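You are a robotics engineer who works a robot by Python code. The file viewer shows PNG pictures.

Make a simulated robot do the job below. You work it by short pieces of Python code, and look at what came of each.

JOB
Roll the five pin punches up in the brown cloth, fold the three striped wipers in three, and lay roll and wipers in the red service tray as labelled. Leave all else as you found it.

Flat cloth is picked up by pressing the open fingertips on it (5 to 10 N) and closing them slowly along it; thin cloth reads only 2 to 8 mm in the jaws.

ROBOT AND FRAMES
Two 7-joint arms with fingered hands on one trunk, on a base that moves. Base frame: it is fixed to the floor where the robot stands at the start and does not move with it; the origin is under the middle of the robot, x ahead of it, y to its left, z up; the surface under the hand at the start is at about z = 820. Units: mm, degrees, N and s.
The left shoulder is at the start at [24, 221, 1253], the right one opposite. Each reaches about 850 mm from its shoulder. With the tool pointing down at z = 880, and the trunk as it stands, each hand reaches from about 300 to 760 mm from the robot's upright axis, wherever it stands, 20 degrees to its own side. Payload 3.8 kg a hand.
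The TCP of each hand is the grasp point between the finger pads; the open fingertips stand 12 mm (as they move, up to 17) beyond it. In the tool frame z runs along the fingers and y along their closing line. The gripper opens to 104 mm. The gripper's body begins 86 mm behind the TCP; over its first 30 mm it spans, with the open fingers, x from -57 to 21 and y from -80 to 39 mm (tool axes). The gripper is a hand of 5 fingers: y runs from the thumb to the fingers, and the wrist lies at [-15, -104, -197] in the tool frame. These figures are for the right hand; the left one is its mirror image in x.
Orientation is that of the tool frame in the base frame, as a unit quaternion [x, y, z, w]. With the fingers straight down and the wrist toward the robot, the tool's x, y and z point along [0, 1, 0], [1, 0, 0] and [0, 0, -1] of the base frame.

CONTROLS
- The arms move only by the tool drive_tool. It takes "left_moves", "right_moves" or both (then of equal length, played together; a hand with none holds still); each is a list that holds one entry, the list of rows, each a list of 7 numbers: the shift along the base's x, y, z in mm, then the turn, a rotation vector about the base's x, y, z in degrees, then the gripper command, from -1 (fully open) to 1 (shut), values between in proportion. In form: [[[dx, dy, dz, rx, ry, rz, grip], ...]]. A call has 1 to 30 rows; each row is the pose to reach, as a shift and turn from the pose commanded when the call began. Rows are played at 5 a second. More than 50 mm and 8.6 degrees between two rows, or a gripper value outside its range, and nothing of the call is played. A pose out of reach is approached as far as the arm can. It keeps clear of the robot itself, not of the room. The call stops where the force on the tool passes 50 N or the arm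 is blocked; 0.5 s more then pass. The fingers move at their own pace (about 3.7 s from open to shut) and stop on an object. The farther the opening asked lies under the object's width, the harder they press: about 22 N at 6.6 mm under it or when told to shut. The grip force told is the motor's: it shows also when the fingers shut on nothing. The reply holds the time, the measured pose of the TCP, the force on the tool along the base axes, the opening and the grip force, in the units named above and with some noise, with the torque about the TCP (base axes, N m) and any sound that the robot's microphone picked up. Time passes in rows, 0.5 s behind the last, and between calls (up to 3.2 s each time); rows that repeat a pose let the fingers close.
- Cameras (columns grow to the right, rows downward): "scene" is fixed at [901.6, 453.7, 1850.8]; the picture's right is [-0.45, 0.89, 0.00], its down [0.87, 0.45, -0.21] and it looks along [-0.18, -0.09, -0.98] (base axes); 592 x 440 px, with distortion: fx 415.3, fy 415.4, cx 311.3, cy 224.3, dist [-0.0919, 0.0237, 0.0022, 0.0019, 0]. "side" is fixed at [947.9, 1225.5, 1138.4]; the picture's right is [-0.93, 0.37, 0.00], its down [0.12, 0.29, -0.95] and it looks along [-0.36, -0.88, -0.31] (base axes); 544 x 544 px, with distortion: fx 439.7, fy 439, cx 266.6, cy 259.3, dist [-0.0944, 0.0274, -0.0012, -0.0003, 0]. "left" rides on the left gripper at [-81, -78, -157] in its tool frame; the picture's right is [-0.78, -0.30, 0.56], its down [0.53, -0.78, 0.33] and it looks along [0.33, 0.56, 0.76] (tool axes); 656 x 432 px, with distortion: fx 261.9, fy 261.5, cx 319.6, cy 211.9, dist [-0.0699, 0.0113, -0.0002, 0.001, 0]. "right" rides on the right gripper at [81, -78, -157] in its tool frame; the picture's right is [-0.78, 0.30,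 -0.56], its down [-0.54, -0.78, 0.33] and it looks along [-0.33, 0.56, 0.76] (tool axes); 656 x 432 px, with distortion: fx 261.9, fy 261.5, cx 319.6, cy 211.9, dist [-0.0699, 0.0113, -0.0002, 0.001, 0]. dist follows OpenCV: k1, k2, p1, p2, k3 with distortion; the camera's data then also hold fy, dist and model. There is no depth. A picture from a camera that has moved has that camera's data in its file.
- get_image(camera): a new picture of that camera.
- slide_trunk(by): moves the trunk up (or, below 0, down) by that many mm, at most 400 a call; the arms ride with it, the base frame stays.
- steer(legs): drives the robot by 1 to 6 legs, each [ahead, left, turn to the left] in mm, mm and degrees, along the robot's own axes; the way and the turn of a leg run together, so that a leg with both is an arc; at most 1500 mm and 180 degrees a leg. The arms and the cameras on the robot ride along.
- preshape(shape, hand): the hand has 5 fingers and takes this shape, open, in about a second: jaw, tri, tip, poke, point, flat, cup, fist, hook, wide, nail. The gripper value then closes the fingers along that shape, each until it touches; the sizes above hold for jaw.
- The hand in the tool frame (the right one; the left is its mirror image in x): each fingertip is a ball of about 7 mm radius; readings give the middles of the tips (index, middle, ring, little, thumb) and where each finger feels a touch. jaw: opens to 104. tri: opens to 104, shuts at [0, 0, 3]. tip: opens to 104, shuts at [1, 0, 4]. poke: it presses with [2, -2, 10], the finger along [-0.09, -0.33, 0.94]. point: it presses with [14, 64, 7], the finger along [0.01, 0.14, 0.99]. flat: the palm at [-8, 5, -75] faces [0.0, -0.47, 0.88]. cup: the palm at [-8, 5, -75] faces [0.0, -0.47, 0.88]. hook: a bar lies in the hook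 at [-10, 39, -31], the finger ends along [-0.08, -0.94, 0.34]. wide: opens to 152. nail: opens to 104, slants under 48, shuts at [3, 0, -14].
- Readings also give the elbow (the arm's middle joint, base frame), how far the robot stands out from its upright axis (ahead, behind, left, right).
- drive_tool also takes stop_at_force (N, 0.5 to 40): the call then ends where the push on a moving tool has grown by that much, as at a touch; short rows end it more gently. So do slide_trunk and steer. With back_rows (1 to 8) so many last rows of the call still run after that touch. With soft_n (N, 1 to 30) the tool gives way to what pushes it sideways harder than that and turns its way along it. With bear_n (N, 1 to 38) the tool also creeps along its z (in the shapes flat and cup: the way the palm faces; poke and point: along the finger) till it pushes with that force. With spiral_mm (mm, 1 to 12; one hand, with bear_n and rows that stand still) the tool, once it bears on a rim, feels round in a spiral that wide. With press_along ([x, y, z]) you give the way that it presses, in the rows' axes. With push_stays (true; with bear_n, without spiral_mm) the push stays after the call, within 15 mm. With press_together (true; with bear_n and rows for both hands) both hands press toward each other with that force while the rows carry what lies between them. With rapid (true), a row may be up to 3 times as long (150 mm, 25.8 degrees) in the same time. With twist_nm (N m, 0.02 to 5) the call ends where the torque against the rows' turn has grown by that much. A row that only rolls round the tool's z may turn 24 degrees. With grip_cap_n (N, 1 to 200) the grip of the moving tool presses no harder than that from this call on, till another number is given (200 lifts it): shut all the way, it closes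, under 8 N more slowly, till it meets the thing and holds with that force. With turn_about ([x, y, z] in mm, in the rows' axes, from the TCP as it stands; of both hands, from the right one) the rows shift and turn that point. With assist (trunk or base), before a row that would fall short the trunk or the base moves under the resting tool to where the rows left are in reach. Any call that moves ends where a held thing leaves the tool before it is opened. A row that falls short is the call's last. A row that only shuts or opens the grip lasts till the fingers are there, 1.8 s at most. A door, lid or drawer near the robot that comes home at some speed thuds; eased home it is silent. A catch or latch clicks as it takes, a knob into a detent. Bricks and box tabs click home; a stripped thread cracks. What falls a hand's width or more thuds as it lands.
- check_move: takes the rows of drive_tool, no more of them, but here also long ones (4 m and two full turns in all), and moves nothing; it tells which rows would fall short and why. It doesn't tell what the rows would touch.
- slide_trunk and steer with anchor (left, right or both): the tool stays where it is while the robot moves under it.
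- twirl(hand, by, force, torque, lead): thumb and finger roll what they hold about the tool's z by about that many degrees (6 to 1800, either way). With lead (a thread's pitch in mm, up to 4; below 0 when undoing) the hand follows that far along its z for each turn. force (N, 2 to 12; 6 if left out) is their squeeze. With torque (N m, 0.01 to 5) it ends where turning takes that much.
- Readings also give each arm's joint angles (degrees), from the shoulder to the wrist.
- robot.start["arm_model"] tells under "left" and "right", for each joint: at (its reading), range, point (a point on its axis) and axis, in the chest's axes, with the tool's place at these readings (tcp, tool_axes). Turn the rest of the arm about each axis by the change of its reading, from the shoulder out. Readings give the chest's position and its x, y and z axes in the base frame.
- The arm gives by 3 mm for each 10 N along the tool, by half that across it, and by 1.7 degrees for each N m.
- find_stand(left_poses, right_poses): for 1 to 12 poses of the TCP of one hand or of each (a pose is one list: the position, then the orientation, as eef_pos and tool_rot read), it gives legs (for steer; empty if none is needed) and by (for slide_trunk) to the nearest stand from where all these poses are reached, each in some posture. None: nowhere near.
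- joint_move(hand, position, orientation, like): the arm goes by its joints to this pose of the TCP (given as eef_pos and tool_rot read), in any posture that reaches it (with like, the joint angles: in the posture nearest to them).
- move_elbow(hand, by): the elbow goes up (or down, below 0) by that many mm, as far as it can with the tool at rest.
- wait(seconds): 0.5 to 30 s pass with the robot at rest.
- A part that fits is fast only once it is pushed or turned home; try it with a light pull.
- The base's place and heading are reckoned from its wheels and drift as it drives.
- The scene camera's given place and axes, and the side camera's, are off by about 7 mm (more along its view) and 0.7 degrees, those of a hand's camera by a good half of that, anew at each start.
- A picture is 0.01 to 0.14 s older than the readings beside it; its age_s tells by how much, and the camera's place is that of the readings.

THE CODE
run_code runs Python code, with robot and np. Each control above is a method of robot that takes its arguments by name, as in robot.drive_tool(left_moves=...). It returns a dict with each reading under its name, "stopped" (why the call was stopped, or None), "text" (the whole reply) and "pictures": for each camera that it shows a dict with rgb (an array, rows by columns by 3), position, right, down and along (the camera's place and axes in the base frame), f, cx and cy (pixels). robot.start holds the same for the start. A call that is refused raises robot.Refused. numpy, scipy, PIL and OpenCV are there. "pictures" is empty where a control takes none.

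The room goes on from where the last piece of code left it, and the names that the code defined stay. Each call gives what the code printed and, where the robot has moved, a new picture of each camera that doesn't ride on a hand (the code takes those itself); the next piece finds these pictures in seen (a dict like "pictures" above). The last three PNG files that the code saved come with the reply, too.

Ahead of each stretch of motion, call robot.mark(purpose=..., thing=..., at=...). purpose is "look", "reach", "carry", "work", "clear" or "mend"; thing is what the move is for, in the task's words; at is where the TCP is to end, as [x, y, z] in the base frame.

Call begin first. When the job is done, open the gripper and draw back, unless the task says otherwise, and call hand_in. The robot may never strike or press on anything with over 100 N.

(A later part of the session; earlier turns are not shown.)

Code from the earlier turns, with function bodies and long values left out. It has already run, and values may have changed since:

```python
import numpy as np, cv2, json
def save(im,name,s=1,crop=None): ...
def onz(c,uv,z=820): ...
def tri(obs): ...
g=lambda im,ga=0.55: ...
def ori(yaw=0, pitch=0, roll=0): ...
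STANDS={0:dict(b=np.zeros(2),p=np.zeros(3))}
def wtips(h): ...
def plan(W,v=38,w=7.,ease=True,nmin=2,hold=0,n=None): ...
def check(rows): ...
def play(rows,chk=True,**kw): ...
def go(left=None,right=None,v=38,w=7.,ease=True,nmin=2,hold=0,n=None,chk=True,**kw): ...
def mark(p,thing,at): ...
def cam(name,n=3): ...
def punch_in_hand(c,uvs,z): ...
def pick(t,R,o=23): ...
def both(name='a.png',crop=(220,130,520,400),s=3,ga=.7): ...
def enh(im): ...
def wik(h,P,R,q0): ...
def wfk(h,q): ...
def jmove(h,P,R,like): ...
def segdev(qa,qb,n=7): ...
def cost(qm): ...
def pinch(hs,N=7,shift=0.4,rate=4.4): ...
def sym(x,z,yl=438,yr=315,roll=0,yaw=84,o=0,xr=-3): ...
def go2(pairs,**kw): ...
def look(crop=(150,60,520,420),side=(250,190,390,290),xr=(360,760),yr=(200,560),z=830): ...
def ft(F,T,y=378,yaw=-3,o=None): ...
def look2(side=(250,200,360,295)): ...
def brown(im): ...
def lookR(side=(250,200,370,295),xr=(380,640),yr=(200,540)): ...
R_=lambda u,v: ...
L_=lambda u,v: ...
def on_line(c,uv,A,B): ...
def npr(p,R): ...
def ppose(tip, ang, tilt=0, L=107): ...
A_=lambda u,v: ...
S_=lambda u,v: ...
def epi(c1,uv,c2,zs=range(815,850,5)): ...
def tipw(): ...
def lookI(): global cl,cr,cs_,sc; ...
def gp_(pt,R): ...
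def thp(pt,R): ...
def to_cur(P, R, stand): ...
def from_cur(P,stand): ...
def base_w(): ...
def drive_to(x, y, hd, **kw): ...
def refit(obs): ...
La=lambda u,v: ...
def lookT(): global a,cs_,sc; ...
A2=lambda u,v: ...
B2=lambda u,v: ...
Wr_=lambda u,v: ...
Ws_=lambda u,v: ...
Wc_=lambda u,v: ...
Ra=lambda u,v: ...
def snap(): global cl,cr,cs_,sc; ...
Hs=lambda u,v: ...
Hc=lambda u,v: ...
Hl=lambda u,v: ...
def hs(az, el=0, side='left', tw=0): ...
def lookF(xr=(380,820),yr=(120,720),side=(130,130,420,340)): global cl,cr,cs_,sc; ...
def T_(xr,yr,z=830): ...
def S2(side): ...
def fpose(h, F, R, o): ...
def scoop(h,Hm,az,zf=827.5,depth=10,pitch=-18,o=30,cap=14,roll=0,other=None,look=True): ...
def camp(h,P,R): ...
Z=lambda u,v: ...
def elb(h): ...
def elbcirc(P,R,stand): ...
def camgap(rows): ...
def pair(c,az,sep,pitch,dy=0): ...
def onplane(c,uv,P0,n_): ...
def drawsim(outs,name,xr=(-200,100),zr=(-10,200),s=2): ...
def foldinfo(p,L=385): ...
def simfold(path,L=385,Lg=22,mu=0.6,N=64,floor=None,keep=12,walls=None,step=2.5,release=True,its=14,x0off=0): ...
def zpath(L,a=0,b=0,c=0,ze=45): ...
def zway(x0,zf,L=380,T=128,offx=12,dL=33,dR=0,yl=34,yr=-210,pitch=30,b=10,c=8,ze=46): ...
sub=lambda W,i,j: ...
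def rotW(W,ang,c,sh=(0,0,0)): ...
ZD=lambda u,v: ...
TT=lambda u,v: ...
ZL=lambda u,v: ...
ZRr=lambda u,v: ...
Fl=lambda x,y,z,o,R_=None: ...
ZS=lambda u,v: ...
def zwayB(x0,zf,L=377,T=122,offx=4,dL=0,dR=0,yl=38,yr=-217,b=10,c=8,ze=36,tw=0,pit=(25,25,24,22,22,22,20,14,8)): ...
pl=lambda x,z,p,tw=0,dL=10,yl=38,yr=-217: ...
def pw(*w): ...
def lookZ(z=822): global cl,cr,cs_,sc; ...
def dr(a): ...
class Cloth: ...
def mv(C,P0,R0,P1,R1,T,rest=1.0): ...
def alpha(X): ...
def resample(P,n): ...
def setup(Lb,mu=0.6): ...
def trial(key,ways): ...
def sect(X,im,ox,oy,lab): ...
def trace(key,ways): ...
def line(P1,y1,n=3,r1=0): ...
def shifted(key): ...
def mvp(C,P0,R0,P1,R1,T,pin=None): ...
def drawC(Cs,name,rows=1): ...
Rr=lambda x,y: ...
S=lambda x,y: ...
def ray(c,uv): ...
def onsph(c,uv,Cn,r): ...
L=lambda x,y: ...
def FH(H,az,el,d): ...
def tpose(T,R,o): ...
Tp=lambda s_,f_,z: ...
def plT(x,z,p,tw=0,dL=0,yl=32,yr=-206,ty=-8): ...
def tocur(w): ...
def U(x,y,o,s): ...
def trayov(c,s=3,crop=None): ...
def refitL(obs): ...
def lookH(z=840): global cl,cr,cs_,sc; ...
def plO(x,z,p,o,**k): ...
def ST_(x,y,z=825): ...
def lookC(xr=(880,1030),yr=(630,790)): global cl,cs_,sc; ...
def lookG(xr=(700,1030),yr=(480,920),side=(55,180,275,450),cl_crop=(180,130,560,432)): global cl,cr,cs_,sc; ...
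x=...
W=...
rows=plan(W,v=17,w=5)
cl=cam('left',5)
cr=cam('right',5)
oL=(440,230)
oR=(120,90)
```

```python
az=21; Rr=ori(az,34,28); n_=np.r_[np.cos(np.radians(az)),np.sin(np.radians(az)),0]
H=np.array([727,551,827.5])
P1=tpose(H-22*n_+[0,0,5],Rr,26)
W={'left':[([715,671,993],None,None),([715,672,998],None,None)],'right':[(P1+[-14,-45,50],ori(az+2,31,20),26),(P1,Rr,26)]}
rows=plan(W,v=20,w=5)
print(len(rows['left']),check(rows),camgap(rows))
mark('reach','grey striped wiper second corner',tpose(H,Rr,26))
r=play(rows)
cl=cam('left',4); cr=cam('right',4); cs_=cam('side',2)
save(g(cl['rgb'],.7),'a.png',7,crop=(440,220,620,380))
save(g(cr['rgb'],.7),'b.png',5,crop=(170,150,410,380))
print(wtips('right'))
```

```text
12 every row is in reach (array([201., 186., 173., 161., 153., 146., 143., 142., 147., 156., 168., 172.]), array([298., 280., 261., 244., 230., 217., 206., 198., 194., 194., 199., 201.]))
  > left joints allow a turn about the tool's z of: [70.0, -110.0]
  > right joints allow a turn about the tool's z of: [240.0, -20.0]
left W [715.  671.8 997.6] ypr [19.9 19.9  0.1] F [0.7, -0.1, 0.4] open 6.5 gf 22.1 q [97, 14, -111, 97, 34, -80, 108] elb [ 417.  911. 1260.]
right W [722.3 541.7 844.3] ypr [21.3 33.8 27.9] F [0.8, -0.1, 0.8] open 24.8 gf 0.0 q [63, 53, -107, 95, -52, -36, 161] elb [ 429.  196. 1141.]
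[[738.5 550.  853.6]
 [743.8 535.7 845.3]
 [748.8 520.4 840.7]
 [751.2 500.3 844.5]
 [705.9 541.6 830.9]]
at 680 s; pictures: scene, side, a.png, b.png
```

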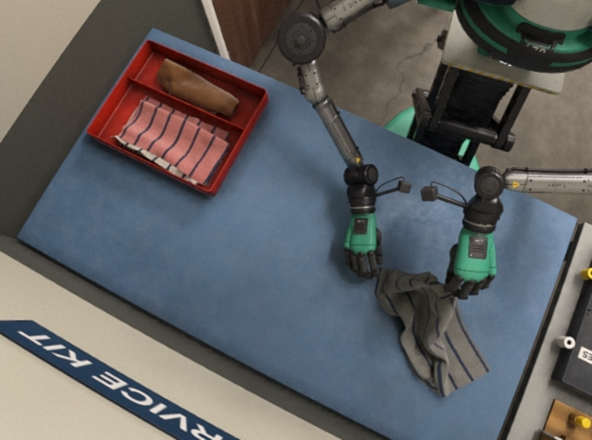

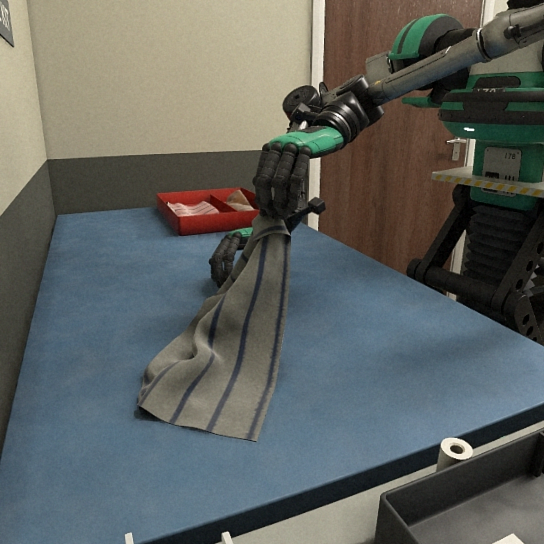

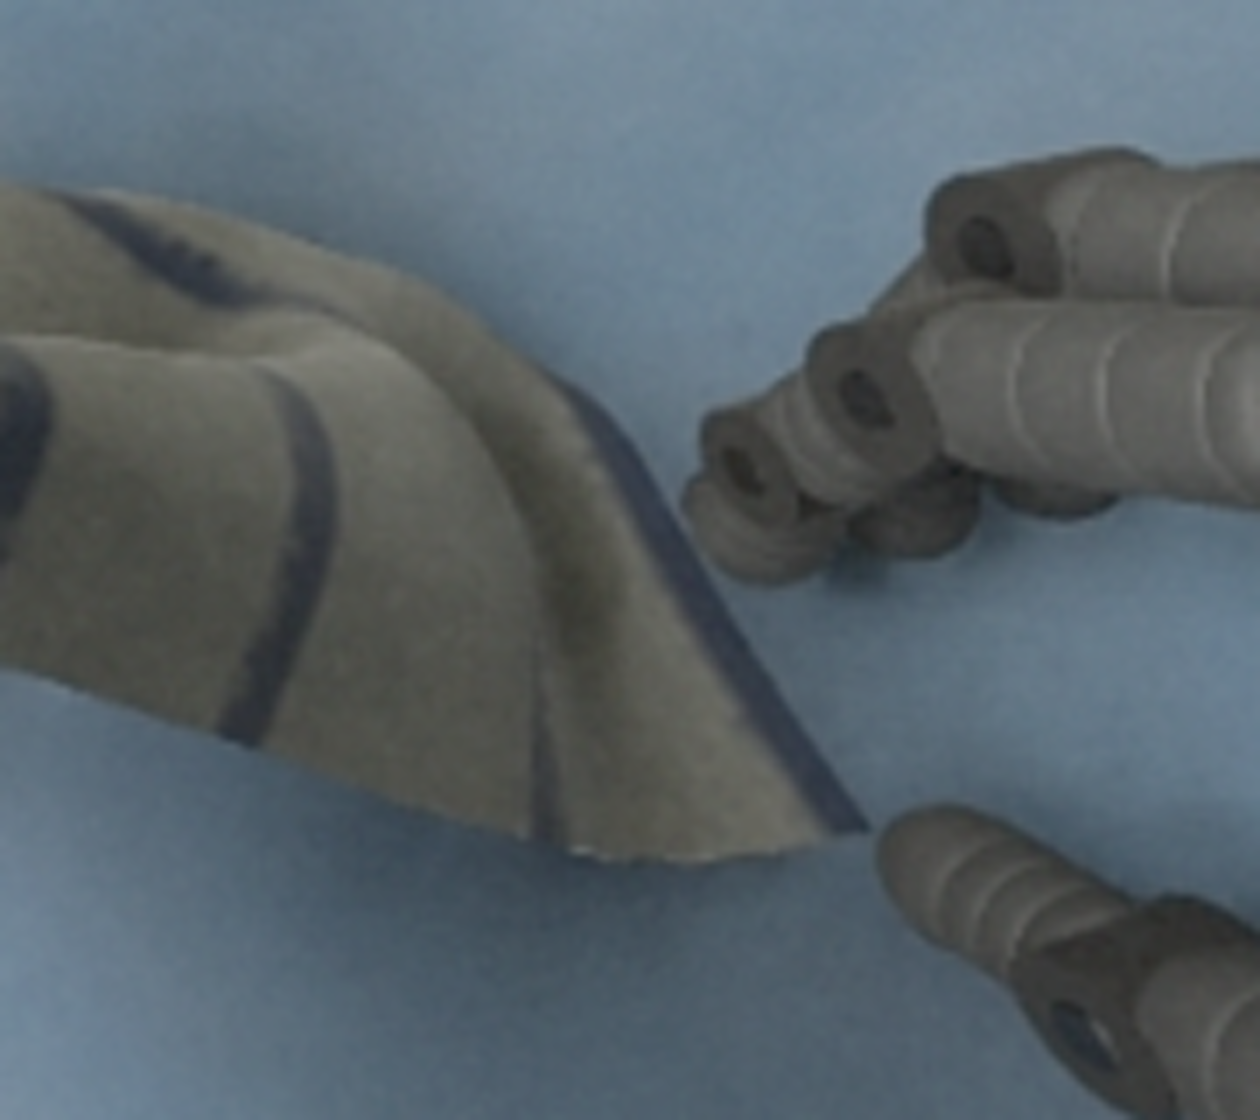

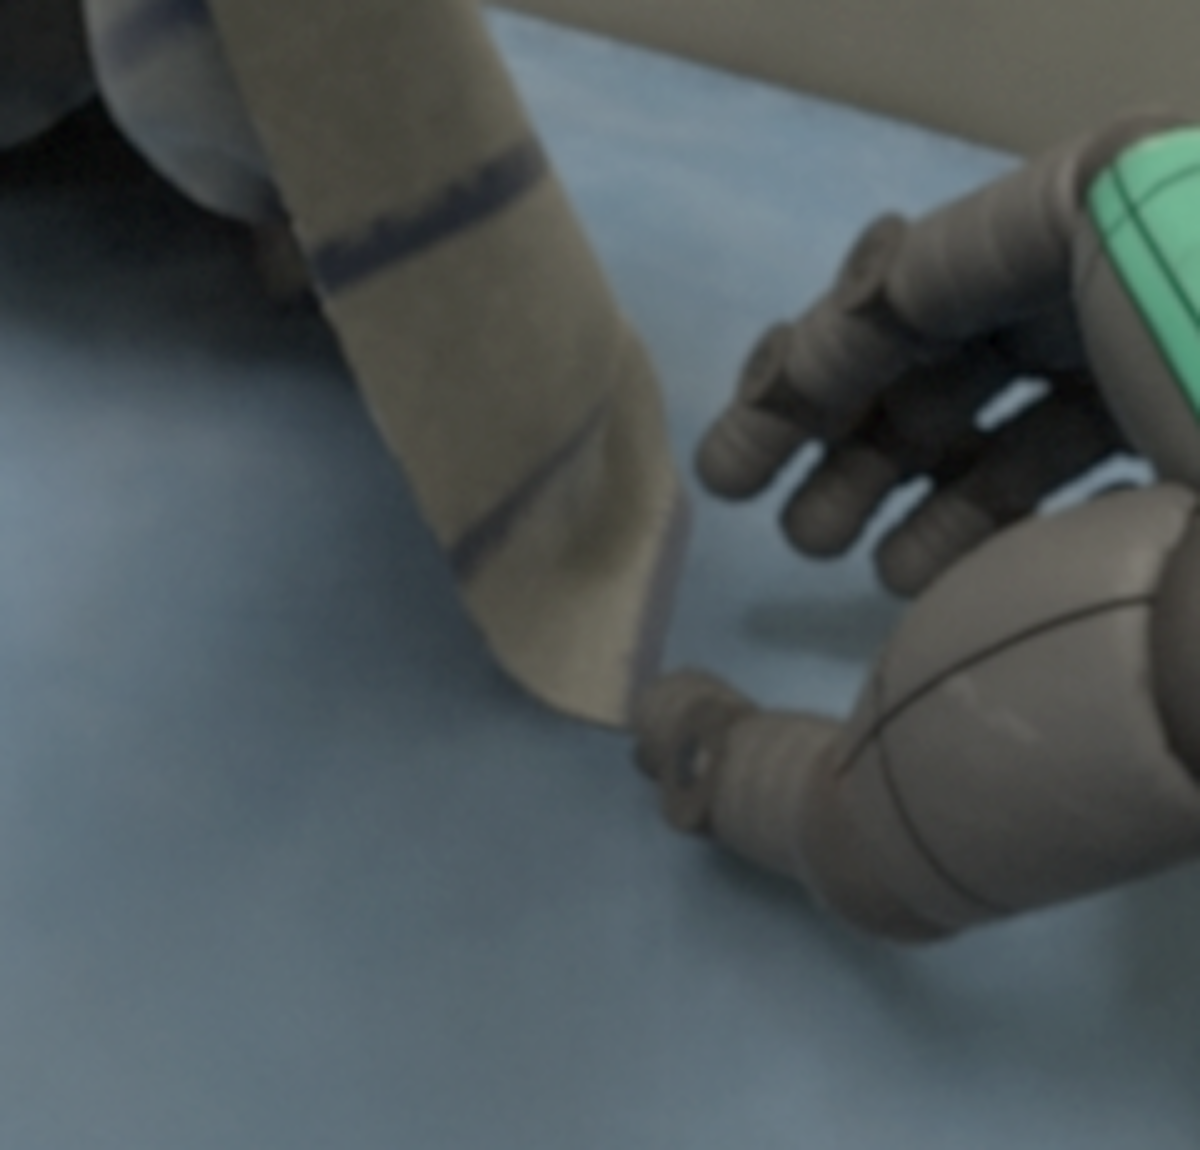

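```python
oL=(440,220);oR=(170,150)
for k,a_,b_ in [('B1',(872,830),(660,735)),('s6',(550,843),(455,572)),('s5',(236,743),(322,278)),('eB',(610,415),(688,505)),('thumb',(940,865),(690,722)),('index',(755,520),(738,458))]:
    print(k,tri([(cl,U(*a_,oL,7)),(cr,U(*b_,oR,5))]))
print(onz(cl,U(872,830,oL,7),818))
# hem curve by epipolar matching
hl=np.array([(872,830),(820,842),(760,857),(700,863),(640,859),(590,851),(550,843)],float); hr=np.array([(660,735),(625,728),(580,720),(540,703),(505,675),(480,635),(462,595),(455,572)],float)
hr_d=np.array([np.interp(np.linspace(0,len(hr)-1,150),np.arange(len(hr)),hr[:,i]) for i in (0,1)]).T
for a_ in hl:
    best=min(((lambda t:(sum(np.sum(e**2) for e in t[1]),t[0]))(tri([(cl,U(*a_,oL,7)),(cr,U(*b_,oR,5))])) for b_ in hr_d[::3]),key=lambda t:t[0])
    print(a_,best)
print([ (j['range']) for j in robot.start['arm_model']['right']['joints']] if 'joints' in robot.start['arm_model']['right'] else robot.start['arm_model']['right'].keys())
```

```text
B1 (array([711.2, 547.4, 821.3]), [array([ 0.4, -0.2]), array([-0.5, -0. ])])
s6 (array([705.2, 579.5, 842.1]), [array([ 0.1, -0. ]), array([-0.1, -0. ])])
s5 (array([707.2, 604.6, 879.2]), [array([ 0.4, -0.3]), array([-0.7, -0. ])])
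eB (array([768. , 562. , 821.5]), [array([-0.9,  0.4]), array([1. , 0.1])])
thumb (array([703.8, 542.4, 833. ]), [array([ 0.7, -0.2]), array([-0.7, -0.1])])
index (array([736.6, 549.5, 855.1]), [array([-0.4,  0.2]), array([0.4, 0. ])])
[712.  547.6 818. ]
[872. 830.] (np.float64(0.0), array([711. , 547.7, 821.5]))
[820. 842.] (np.float64(0.020000000000000004), array([710. , 553.1, 821.1]))
[760. 857.] (np.float64(0.06000000000000001), array([708.6, 559.5, 821. ]))
[700. 863.] (np.float64(0.09000000000000002), array([707.4, 566. , 823.2]))
[640. 859.] (np.float64(0.0), array([707.3, 571.8, 826.5]))
[590. 851.] (np.float64(0.0), array([706.5, 576.3, 833.7]))
[550. 843.] (np.float64(0.06000000000000001), array([705.4, 579.5, 841.6]))
dict_keys(['at', 'range', 'point', 'axis', 'slides', 'tcp', 'tool_axes'])
at 680 s; pictures: none, as the robot has not moved
```

```python
print(robot.start['arm_model']['right']['range'])
az=14; Rr=ori(az,34,26); n_=np.r_[np.cos(np.radians(az)),np.sin(np.radians(az)),0]
H=np.array([708,573.5,826.5])   # thumb centre reads about +2 in x, -2 in z against the cameras
W={'right':[(tpose([694,553,832],Rr,26),ori(18,34,27),26),(tpose(H-15*n_+[0,0,1],Rr,26),Rr,26),(tpose(H,Rr,26),Rr,26),(tpose(H+11*n_+[0,-3,1],Rr,26),Rr,26)]}
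rows=plan(W,v=6,w=4)
print(len(rows['right']),check(rows),camgap(rows))
```

```text
[[-66.0, 170.0], [-23.0, 147.0], [-147.0, 147.0], [2.0, 144.0], [-164.0, 164.0], [-115.0, 115.0], [-172.0, 172.0]]
12 every row is in reach (array([173., 174., 175., 175., 177., 179., 180., 179., 177., 175., 173., 172.]), array([201., 199., 197., 194., 192., 190., 189., 188., 188., 188., 188., 188.]))
at 680 s; pictures: scene, side
```

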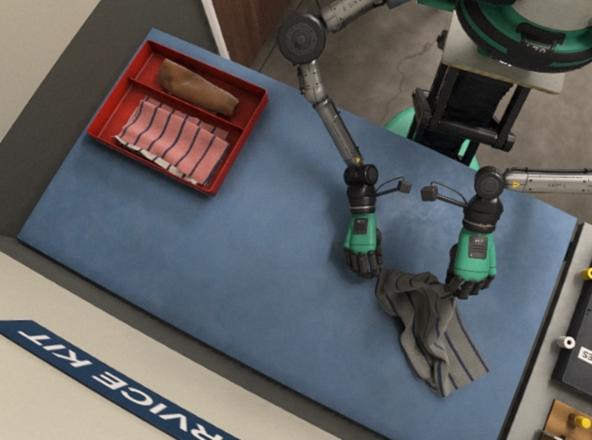

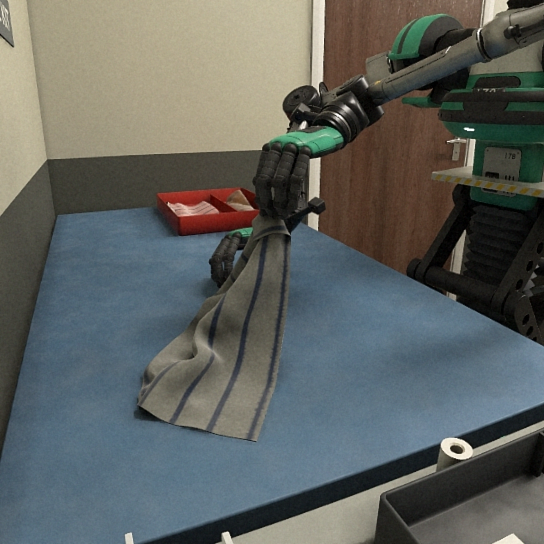

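```python
az=8; Rr=ori(az,34,26); n_=np.r_[np.cos(np.radians(az)),np.sin(np.radians(az)),0]
W={'left':[([718,666,1002],None,None),([721,661,1009],None,None)],'right':[(tpose([692,550,832],Rr,26),ori(14,34,27),26),(tpose([684,564,829],Rr,26),Rr,26)]}
r=go(**W,v=6,w=4)
def lookP(oL=(430,210),oR=(170,150)):
    global cl,cr
    cl=cam('left',4); cr=cam('right',4)
    save(g(cl['rgb'],.7),'a.png',7,crop=(oL[0],oL[1],oL[0]+180,oL[1]+160))
    save(g(cr['rgb'],.7),'b.png',5,crop=(oR[0],oR[1],oR[0]+240,oR[1]+230))
    print(wtips('right'))
lookP()
```

```text
> left joints allow a turn about the tool's z of: [70.0, -100.0]
  > right joints allow a turn about the tool's z of: [170.0, -120.0]
left W [ 721.1  661.3 1009. ] ypr [19.9 19.9  0.1] F [0.3, -0.2, 0.4] open 6.5 gf 22.1 q [98, 13, -110, 95, 35, -80, 106] elb [ 420.  902. 1263.]
right W [699.8 561.2 841.4] ypr [ 7.7 34.1 26.2] F [0.9, -0.1, 0.7] open 24.8 gf 0.1 q [60, 47, -107, 101, -35, -58, 146] elb [ 437.  219. 1122.]
[[717.3 565.7 850.8]
 [719.2 550.3 842.9]
 [720.5 534.1 838.8]
 [718.  514.1 843.1]
 [683.9 564.6 827.7]]
at 683 s; pictures: scene, side, a.png, b.png
```

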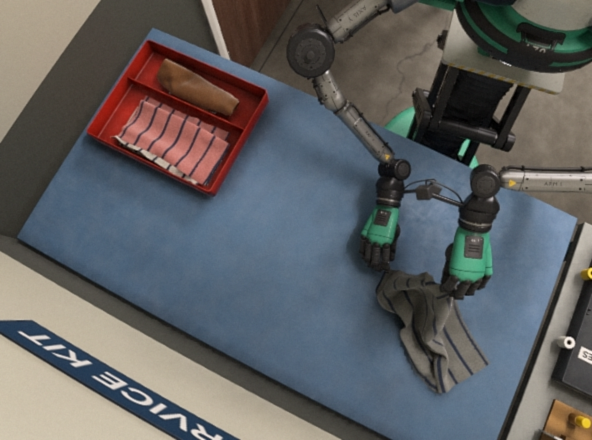

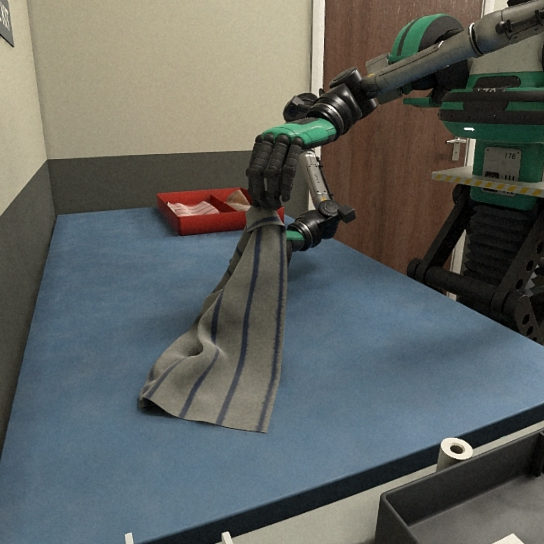

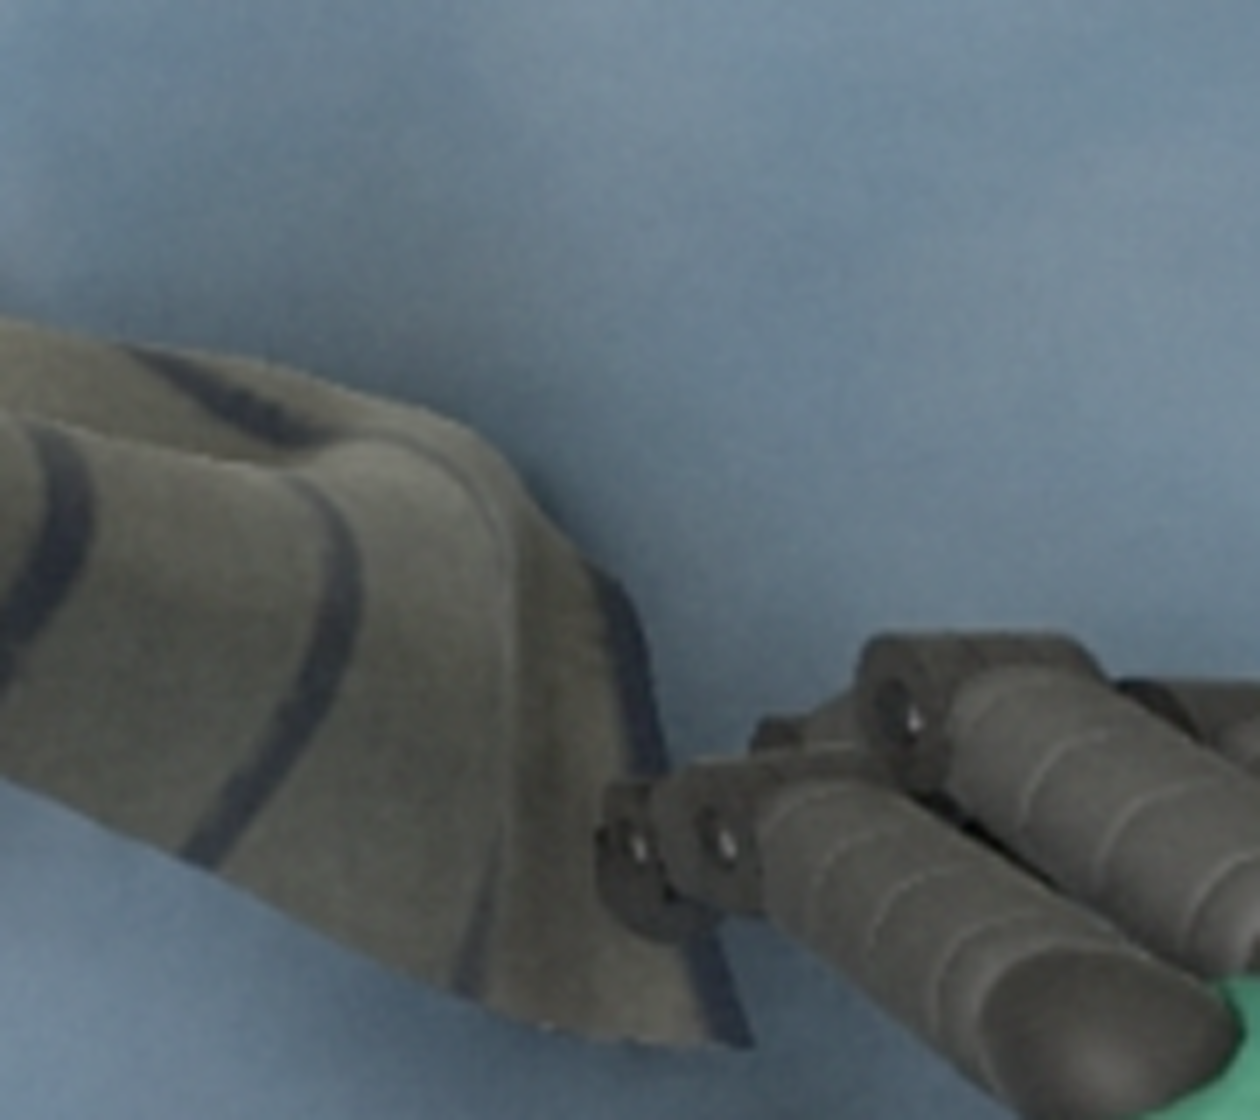

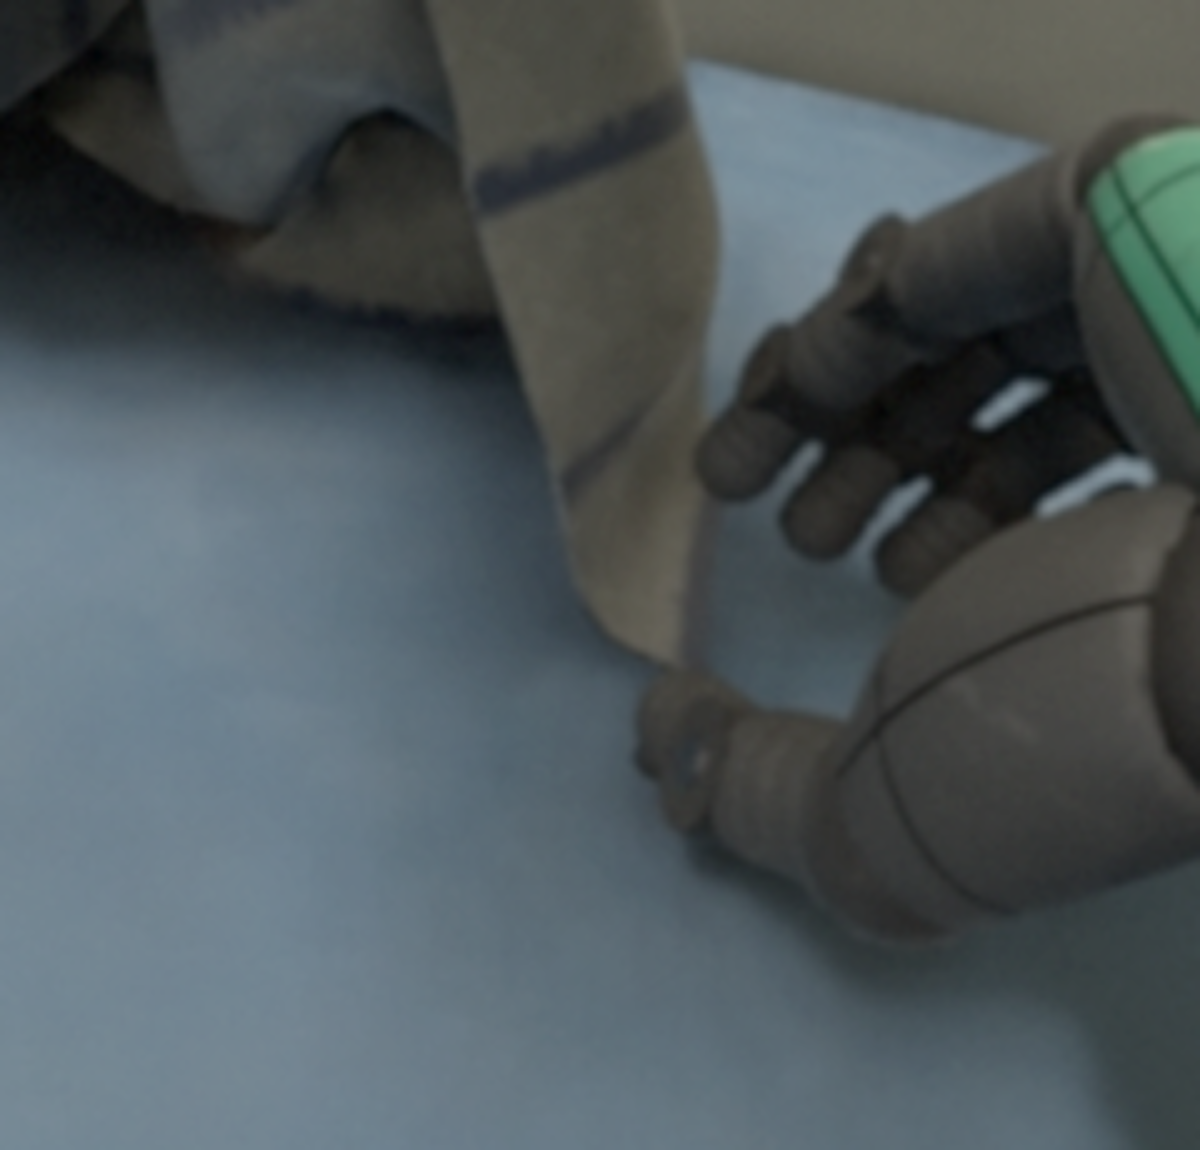

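```python
oL=(430,210);oR=(170,150)
def hemtri(hl,hr,sl=7,sr=5):
    hr=np.array(hr,float); hr_d=np.array([np.interp(np.linspace(0,len(hr)-1,70),np.arange(len(hr)),hr[:,i]) for i in (0,1)]).T
    for a_ in hl:
        best=min(((lambda t:(sum(np.sum(e**2) for e in t[1]),t[0]))(tri([(cl,U(*a_,oL,sl)),(cr,U(*b_,oR,sr))])) for b_ in hr_d),key=lambda t:t[0])
        print(a_,best)
hemtri([(752,1048),(700,1047),(640,1044),(580,1035),(520,1017),(465,992),(330,930),(200,862)],[(715,685),(680,670),(640,655),(605,632),(580,595),(568,540),(560,490),(520,350),(478,200)])
print(tri([(cl,U(635,605,oL,7)),(cr,U(718,505,oR,5))]))
```

```text
(752, 1048) (np.float64(0.020000000000000004), array([704.7, 561.7, 817.4]))
(700, 1047) (np.float64(0.020000000000000004), array([704.5, 567.2, 818.9]))
(640, 1044) (np.float64(0.020000000000000004), array([704.6, 573.5, 820. ]))
(580, 1035) (np.float64(0.020000000000000004), array([705.2, 579.9, 822.6]))
(520, 1017) (np.float64(0.020000000000000004), array([705.7, 585.4, 829.7]))
(465, 992) (np.float64(0.020000000000000004), array([706. , 589.4, 841.3]))
(330, 930) (np.float64(0.3600000000000001), array([707.2, 599.5, 865.8]))
(200, 862) (np.float64(0.010000000000000002), array([710.4, 608.7, 883.9]))
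(array([769.4, 562.8, 806.4]), [array([-1.2, -0. ]), array([0.9, 0.4])])
at 683 s; pictures: none, as the robot has not moved
```

```python
Rr=ori(-13,34,28)
W={'right':[(tpose([687,582,828],Rr,26),ori(-6,34,27),26),(tpose([695,589.5,826.5],Rr,26),Rr,26),(tpose([708,590,826.5],Rr,26),Rr,26),(tpose([719,588,827.5],Rr,26),Rr,26)]}
rows=plan(W,v=6,w=4)
print(len(rows['right']),check(rows),camgap(rows))
mark('reach','grey striped wiper second corner',W['right'][-1][0])
r=play(rows)
lookP()
```

```text
11 every row is in reach (array([199., 201., 204., 207., 211., 214., 213., 211., 210., 207., 207.]), array([196., 195., 194., 192., 191., 189., 189., 189., 189., 189., 189.]))
  > right joints allow a turn about the tool's z of: [100.0, -140.0]
right W [731.7 578.8 838.9] ypr [-13.   33.9  27.7] F [0.7, 0.0, 0.5] open 25.6 gf 0.1 q [56, 33, -100, 91, -22, -77, 144] elb [ 452.  285. 1089.]
[[749.6 576.5 848.3]
 [746.  561.7 839.9]
 [741.5 546.2 835.5]
 [732.1 528.3 839.2]
 [718.  587.9 825.4]]
at 685 s; pictures: scene, side, a.png, b.png
```

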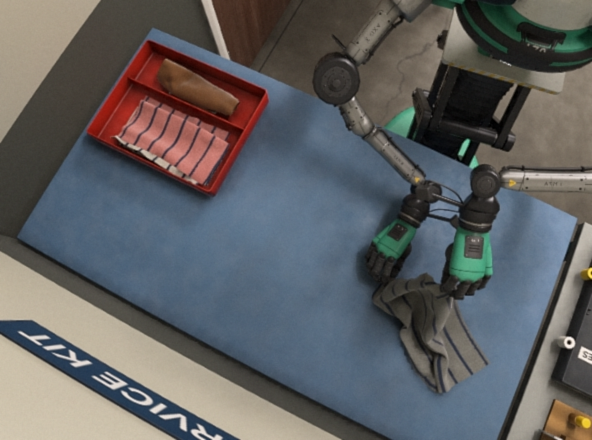

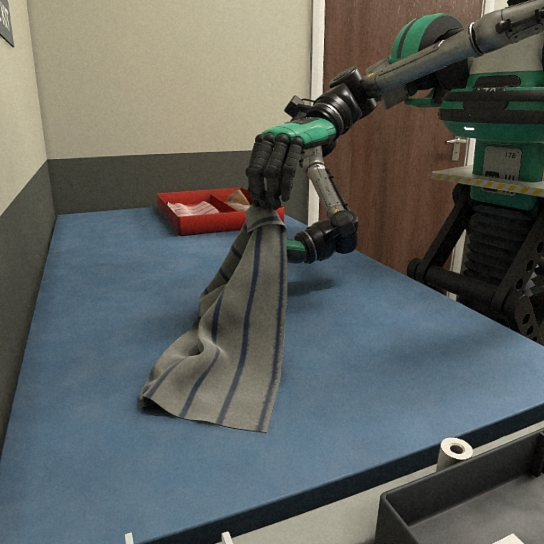

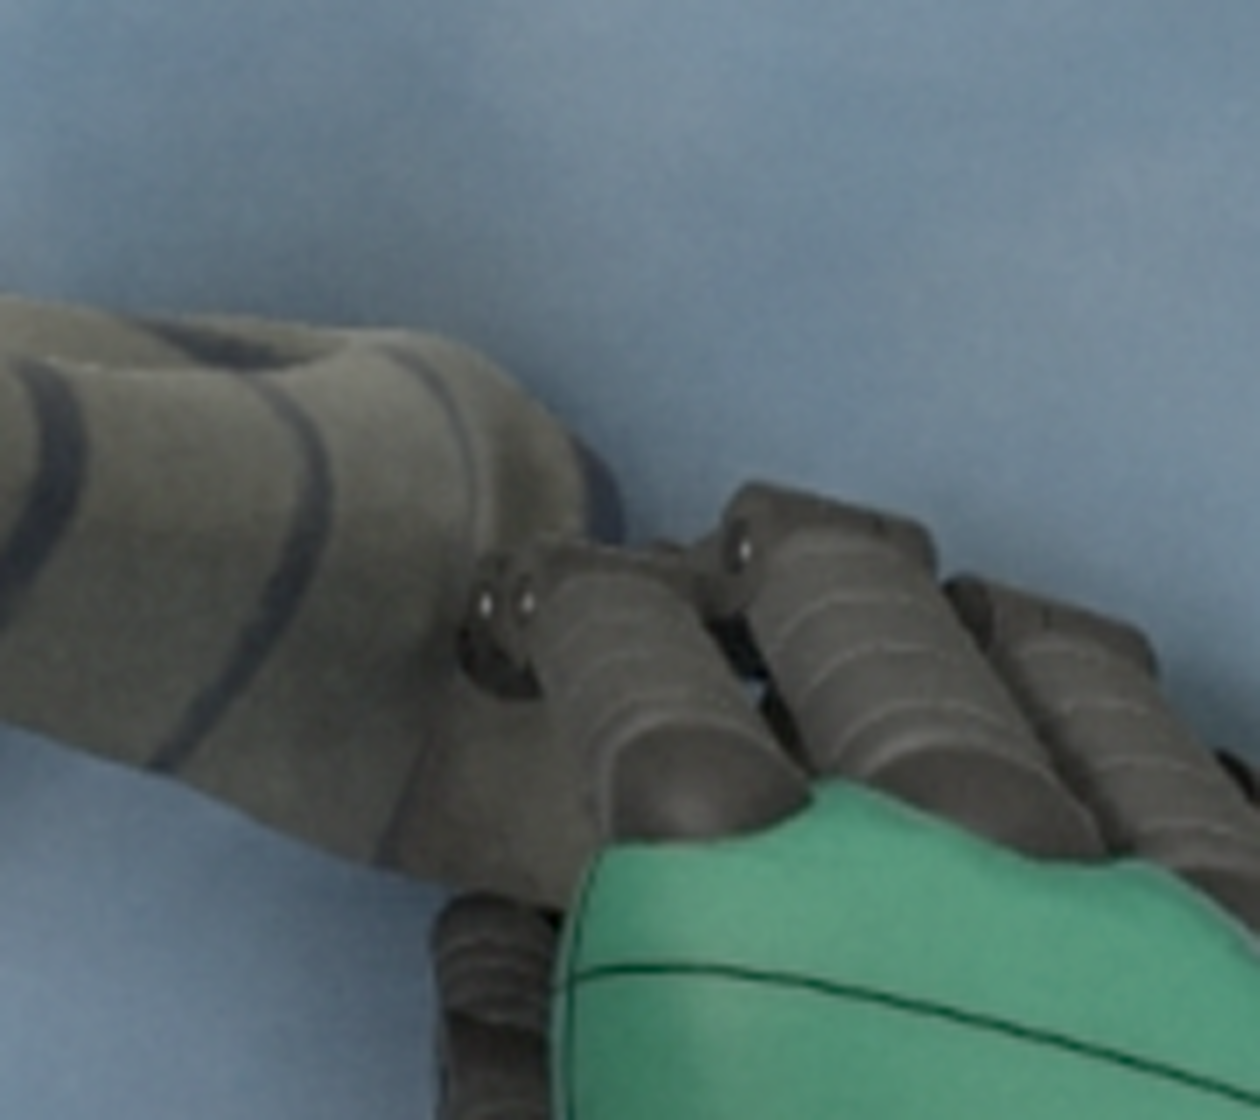

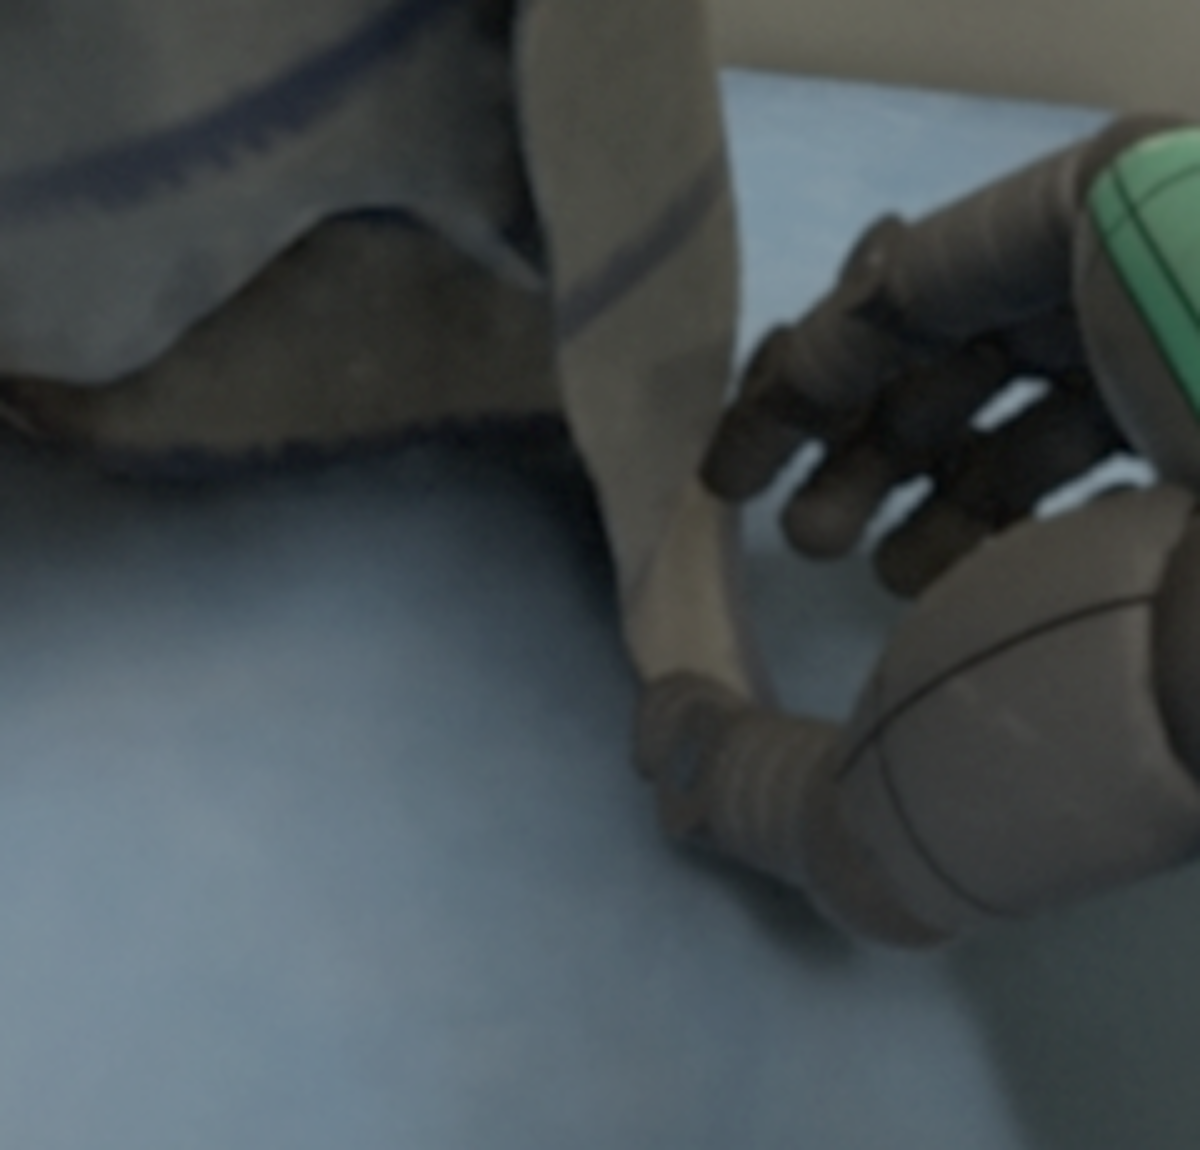

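```python
hemtri([(480,893),(430,878),(382,862),(280,818),(158,770)],[(660,700),(640,675),(625,630),(622,600),(600,500),(570,420),(558,330),(548,260)])
print(tri([(cl,U(490,945,oL,7)),(cr,U(690,722,oR,5))]))
print(onz(cr,U(765,700,oR,5),818),onz(cr,U(735,560,oR,5),818))
```

```text
(480, 893) (np.float64(7.25), array([724.7, 589.5, 822.9]))
(430, 878) (np.float64(0.04000000000000001), array([724.5, 593.4, 827.6]))
(382, 862) (np.float64(0.04000000000000001), array([724.3, 597.7, 836.6]))
(280, 818) (np.float64(0.18000000000000002), array([723.6, 604.8, 858.4]))
(158, 770) (np.float64(0.07), array([722.9, 613.2, 881.5]))
(array([716.2, 588.5, 827.4]), [array([-1. , -0.7]), array([1.1, 0.9])])
[729.4 572.  818. ] [763. 567. 818.]
at 685 s; pictures: none, as the robot has not moved
```

```python
Rr=ori(-13,34,28)
W={'right':[(tpose([714,595,827.5],Rr,35),Rr,35),(tpose([714,604,827.5],Rr,44),Rr,44),(tpose([726,605,827.5],Rr,44),Rr,44),(tpose([739,604,827.5],Rr,44),Rr,44)]}
rows=plan(W,v=6,w=4)
print(len(rows['right']),check(rows),camgap(rows))
r=play(rows)
lookP()
```

```text
8 every row is in reach (array([208., 209., 209., 209., 208., 207., 207., 206.]), array([188., 184., 180., 181., 181., 182., 183., 184.]))
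  > right joints allow a turn about the tool's z of: [80.0, -140.0]
right W [759.5 589.9 844.4] ypr [-13.1  33.9  28.4] F [0.6, 0.3, 0.6] open 41.8 gf 0.1 q [57, 30, -98, 86, -21, -73, 143] elb [ 457.  300. 1088.]
[[784.7 584.2 859.1]
 [781.3 568.9 850.9]
 [776.7 552.8 844.2]
 [766.9 536.5 848.2]
 [739.4 604.1 827.3]]
at 688 s; pictures: scene, side, a.png, b.png
```

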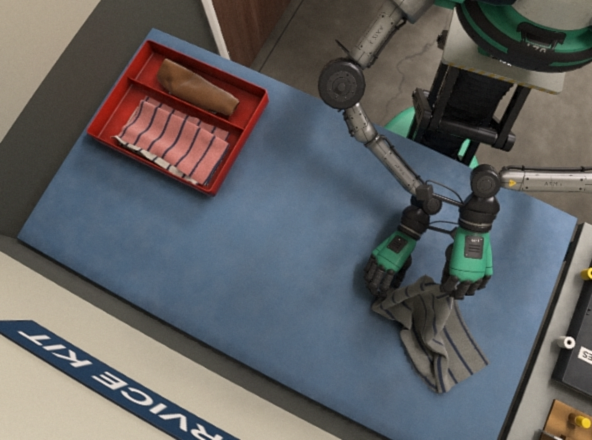

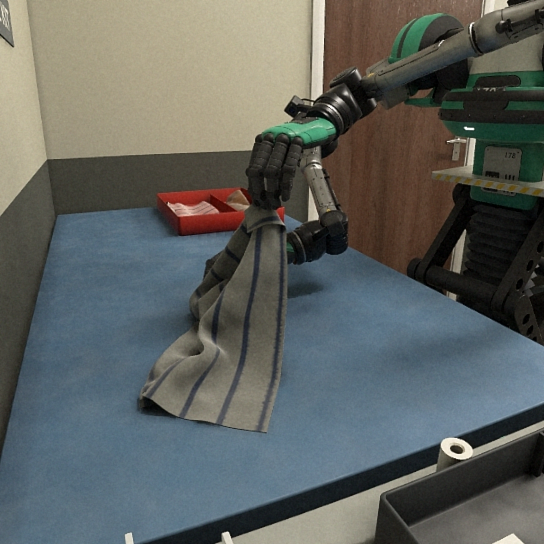

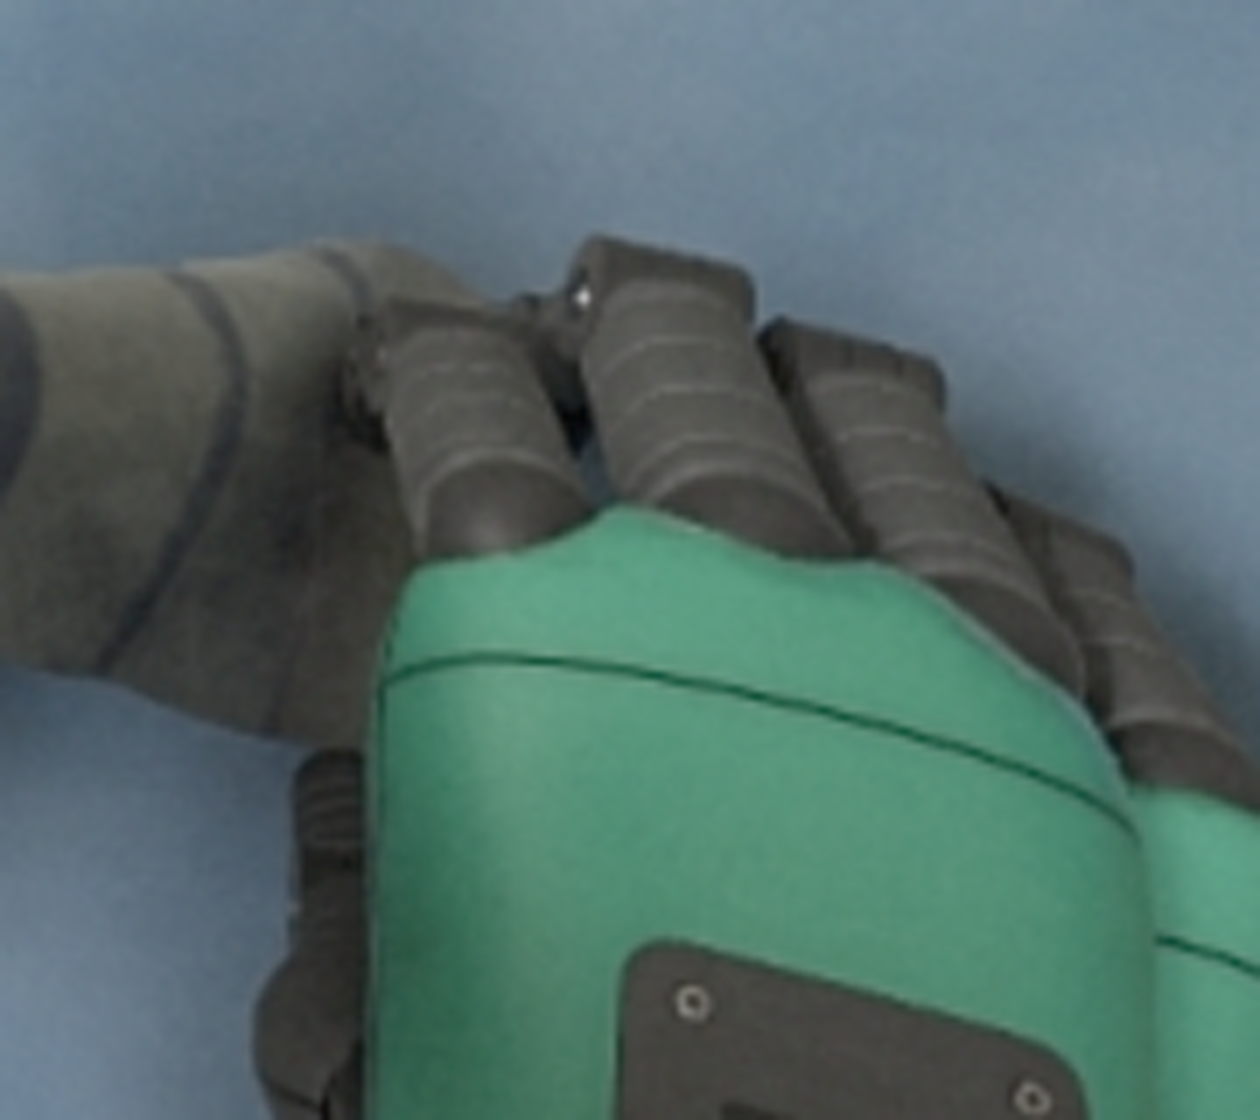

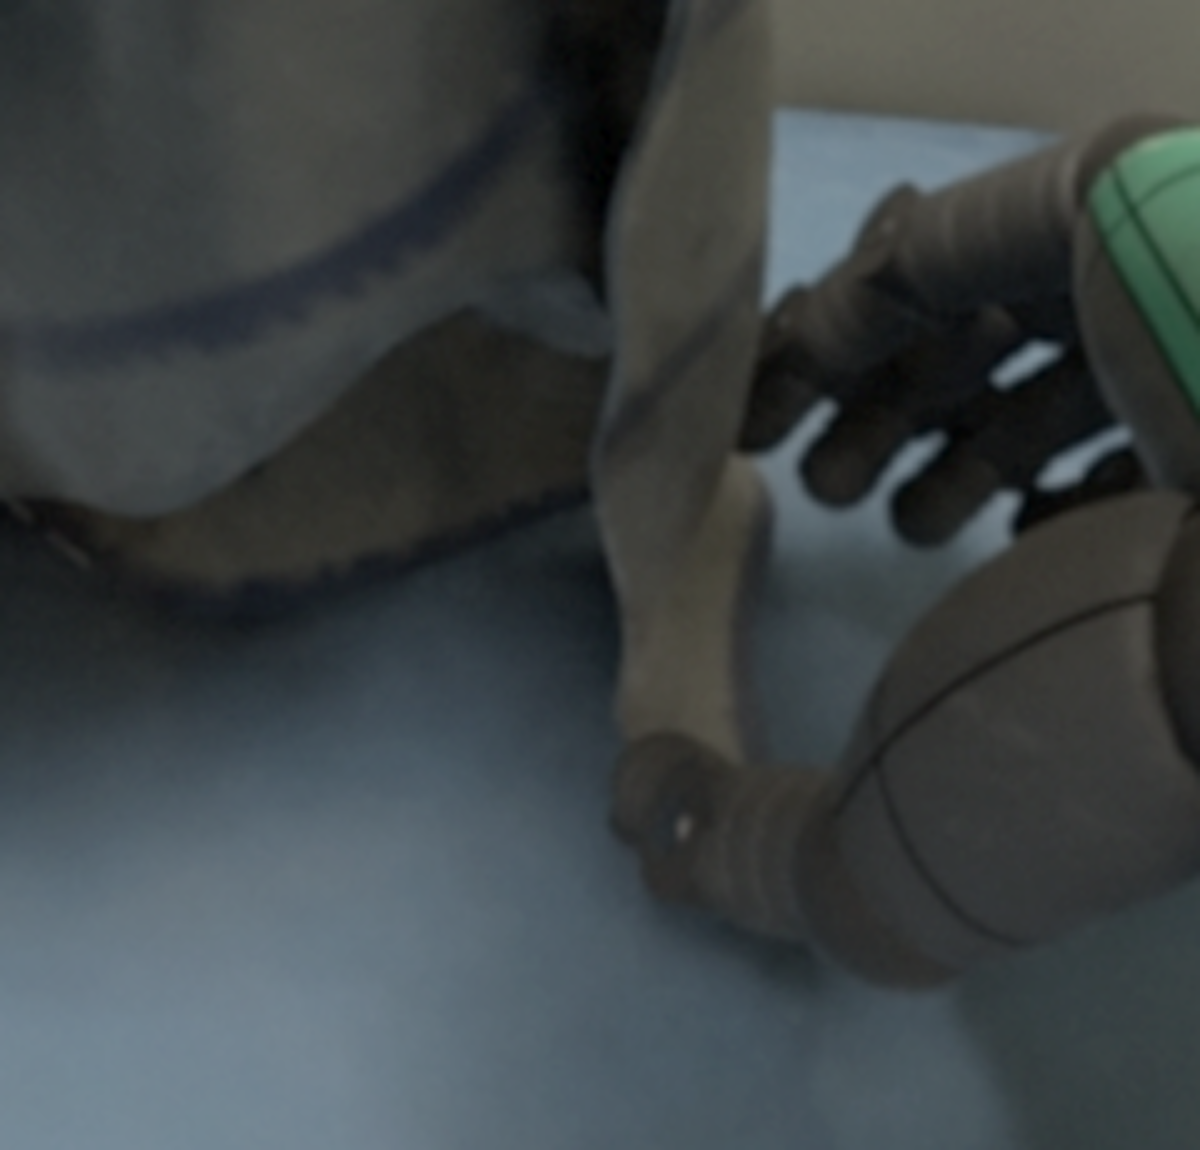

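```python
Rr=ori(-34,34,22)
W={'right':[(tpose([712,604,828.5],ori(-18,34,27),44),ori(-18,34,27),44),(tpose([684,610,830],Rr,44),Rr,44)]}
rows=plan(W,v=11,w=5)
print(len(rows['right']),check(rows),camgap(rows))
print(camp('right',W['right'][-1][0],Rr), W['right'][-1][0], W['right'][-1][0]+Rr.apply([-15,-104,-197]))
```

```text
8 every row is in reach (array([206., 209., 213., 219., 227., 235., 243., 245.]), array([183., 182., 180., 179., 179., 178., 178., 178.]))
[596.1 712.3 957.9] [698.6 591.7 847.3] [506.  657.3 939.2]
at 688 s; pictures: scene, side
```

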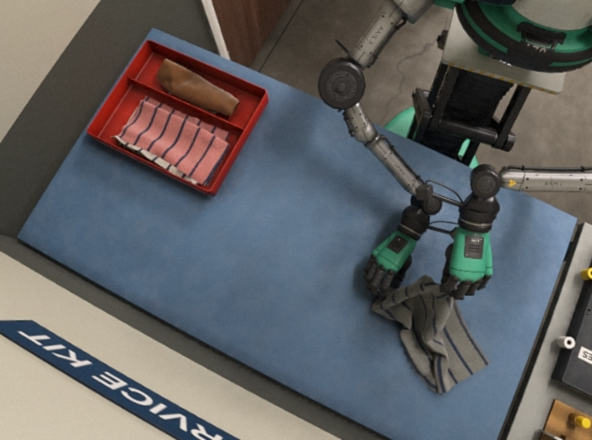

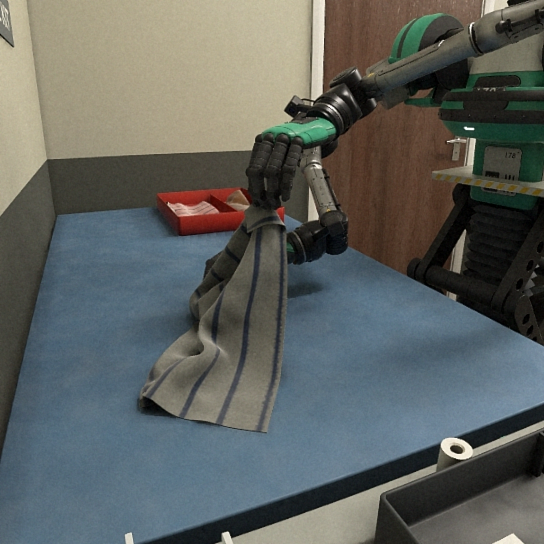

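```python
mark('mend','grey striped wiper second corner',W['right'][-1][0])
r=play(rows)
lookP(oL=(400,190))
```

```text
> right joints allow a turn about the tool's z of: [90.0, -140.0]
right W [698.  591.9 847. ] ypr [-33.7  34.1  21.8] F [0.9, 0.2, 0.5] open 41.8 gf 0.1 q [53, 18, -95, 84, -14, -103, 138] elb [ 450.  357. 1062.]
[[720.4 579.1 861.7]
 [711.4 565.3 855.3]
 [701.  551.3 850.6]
 [686.4 540.  856.6]
 [683.1 610.6 828.9]]
at 690 s; pictures: scene, side, a.png, b.png
```

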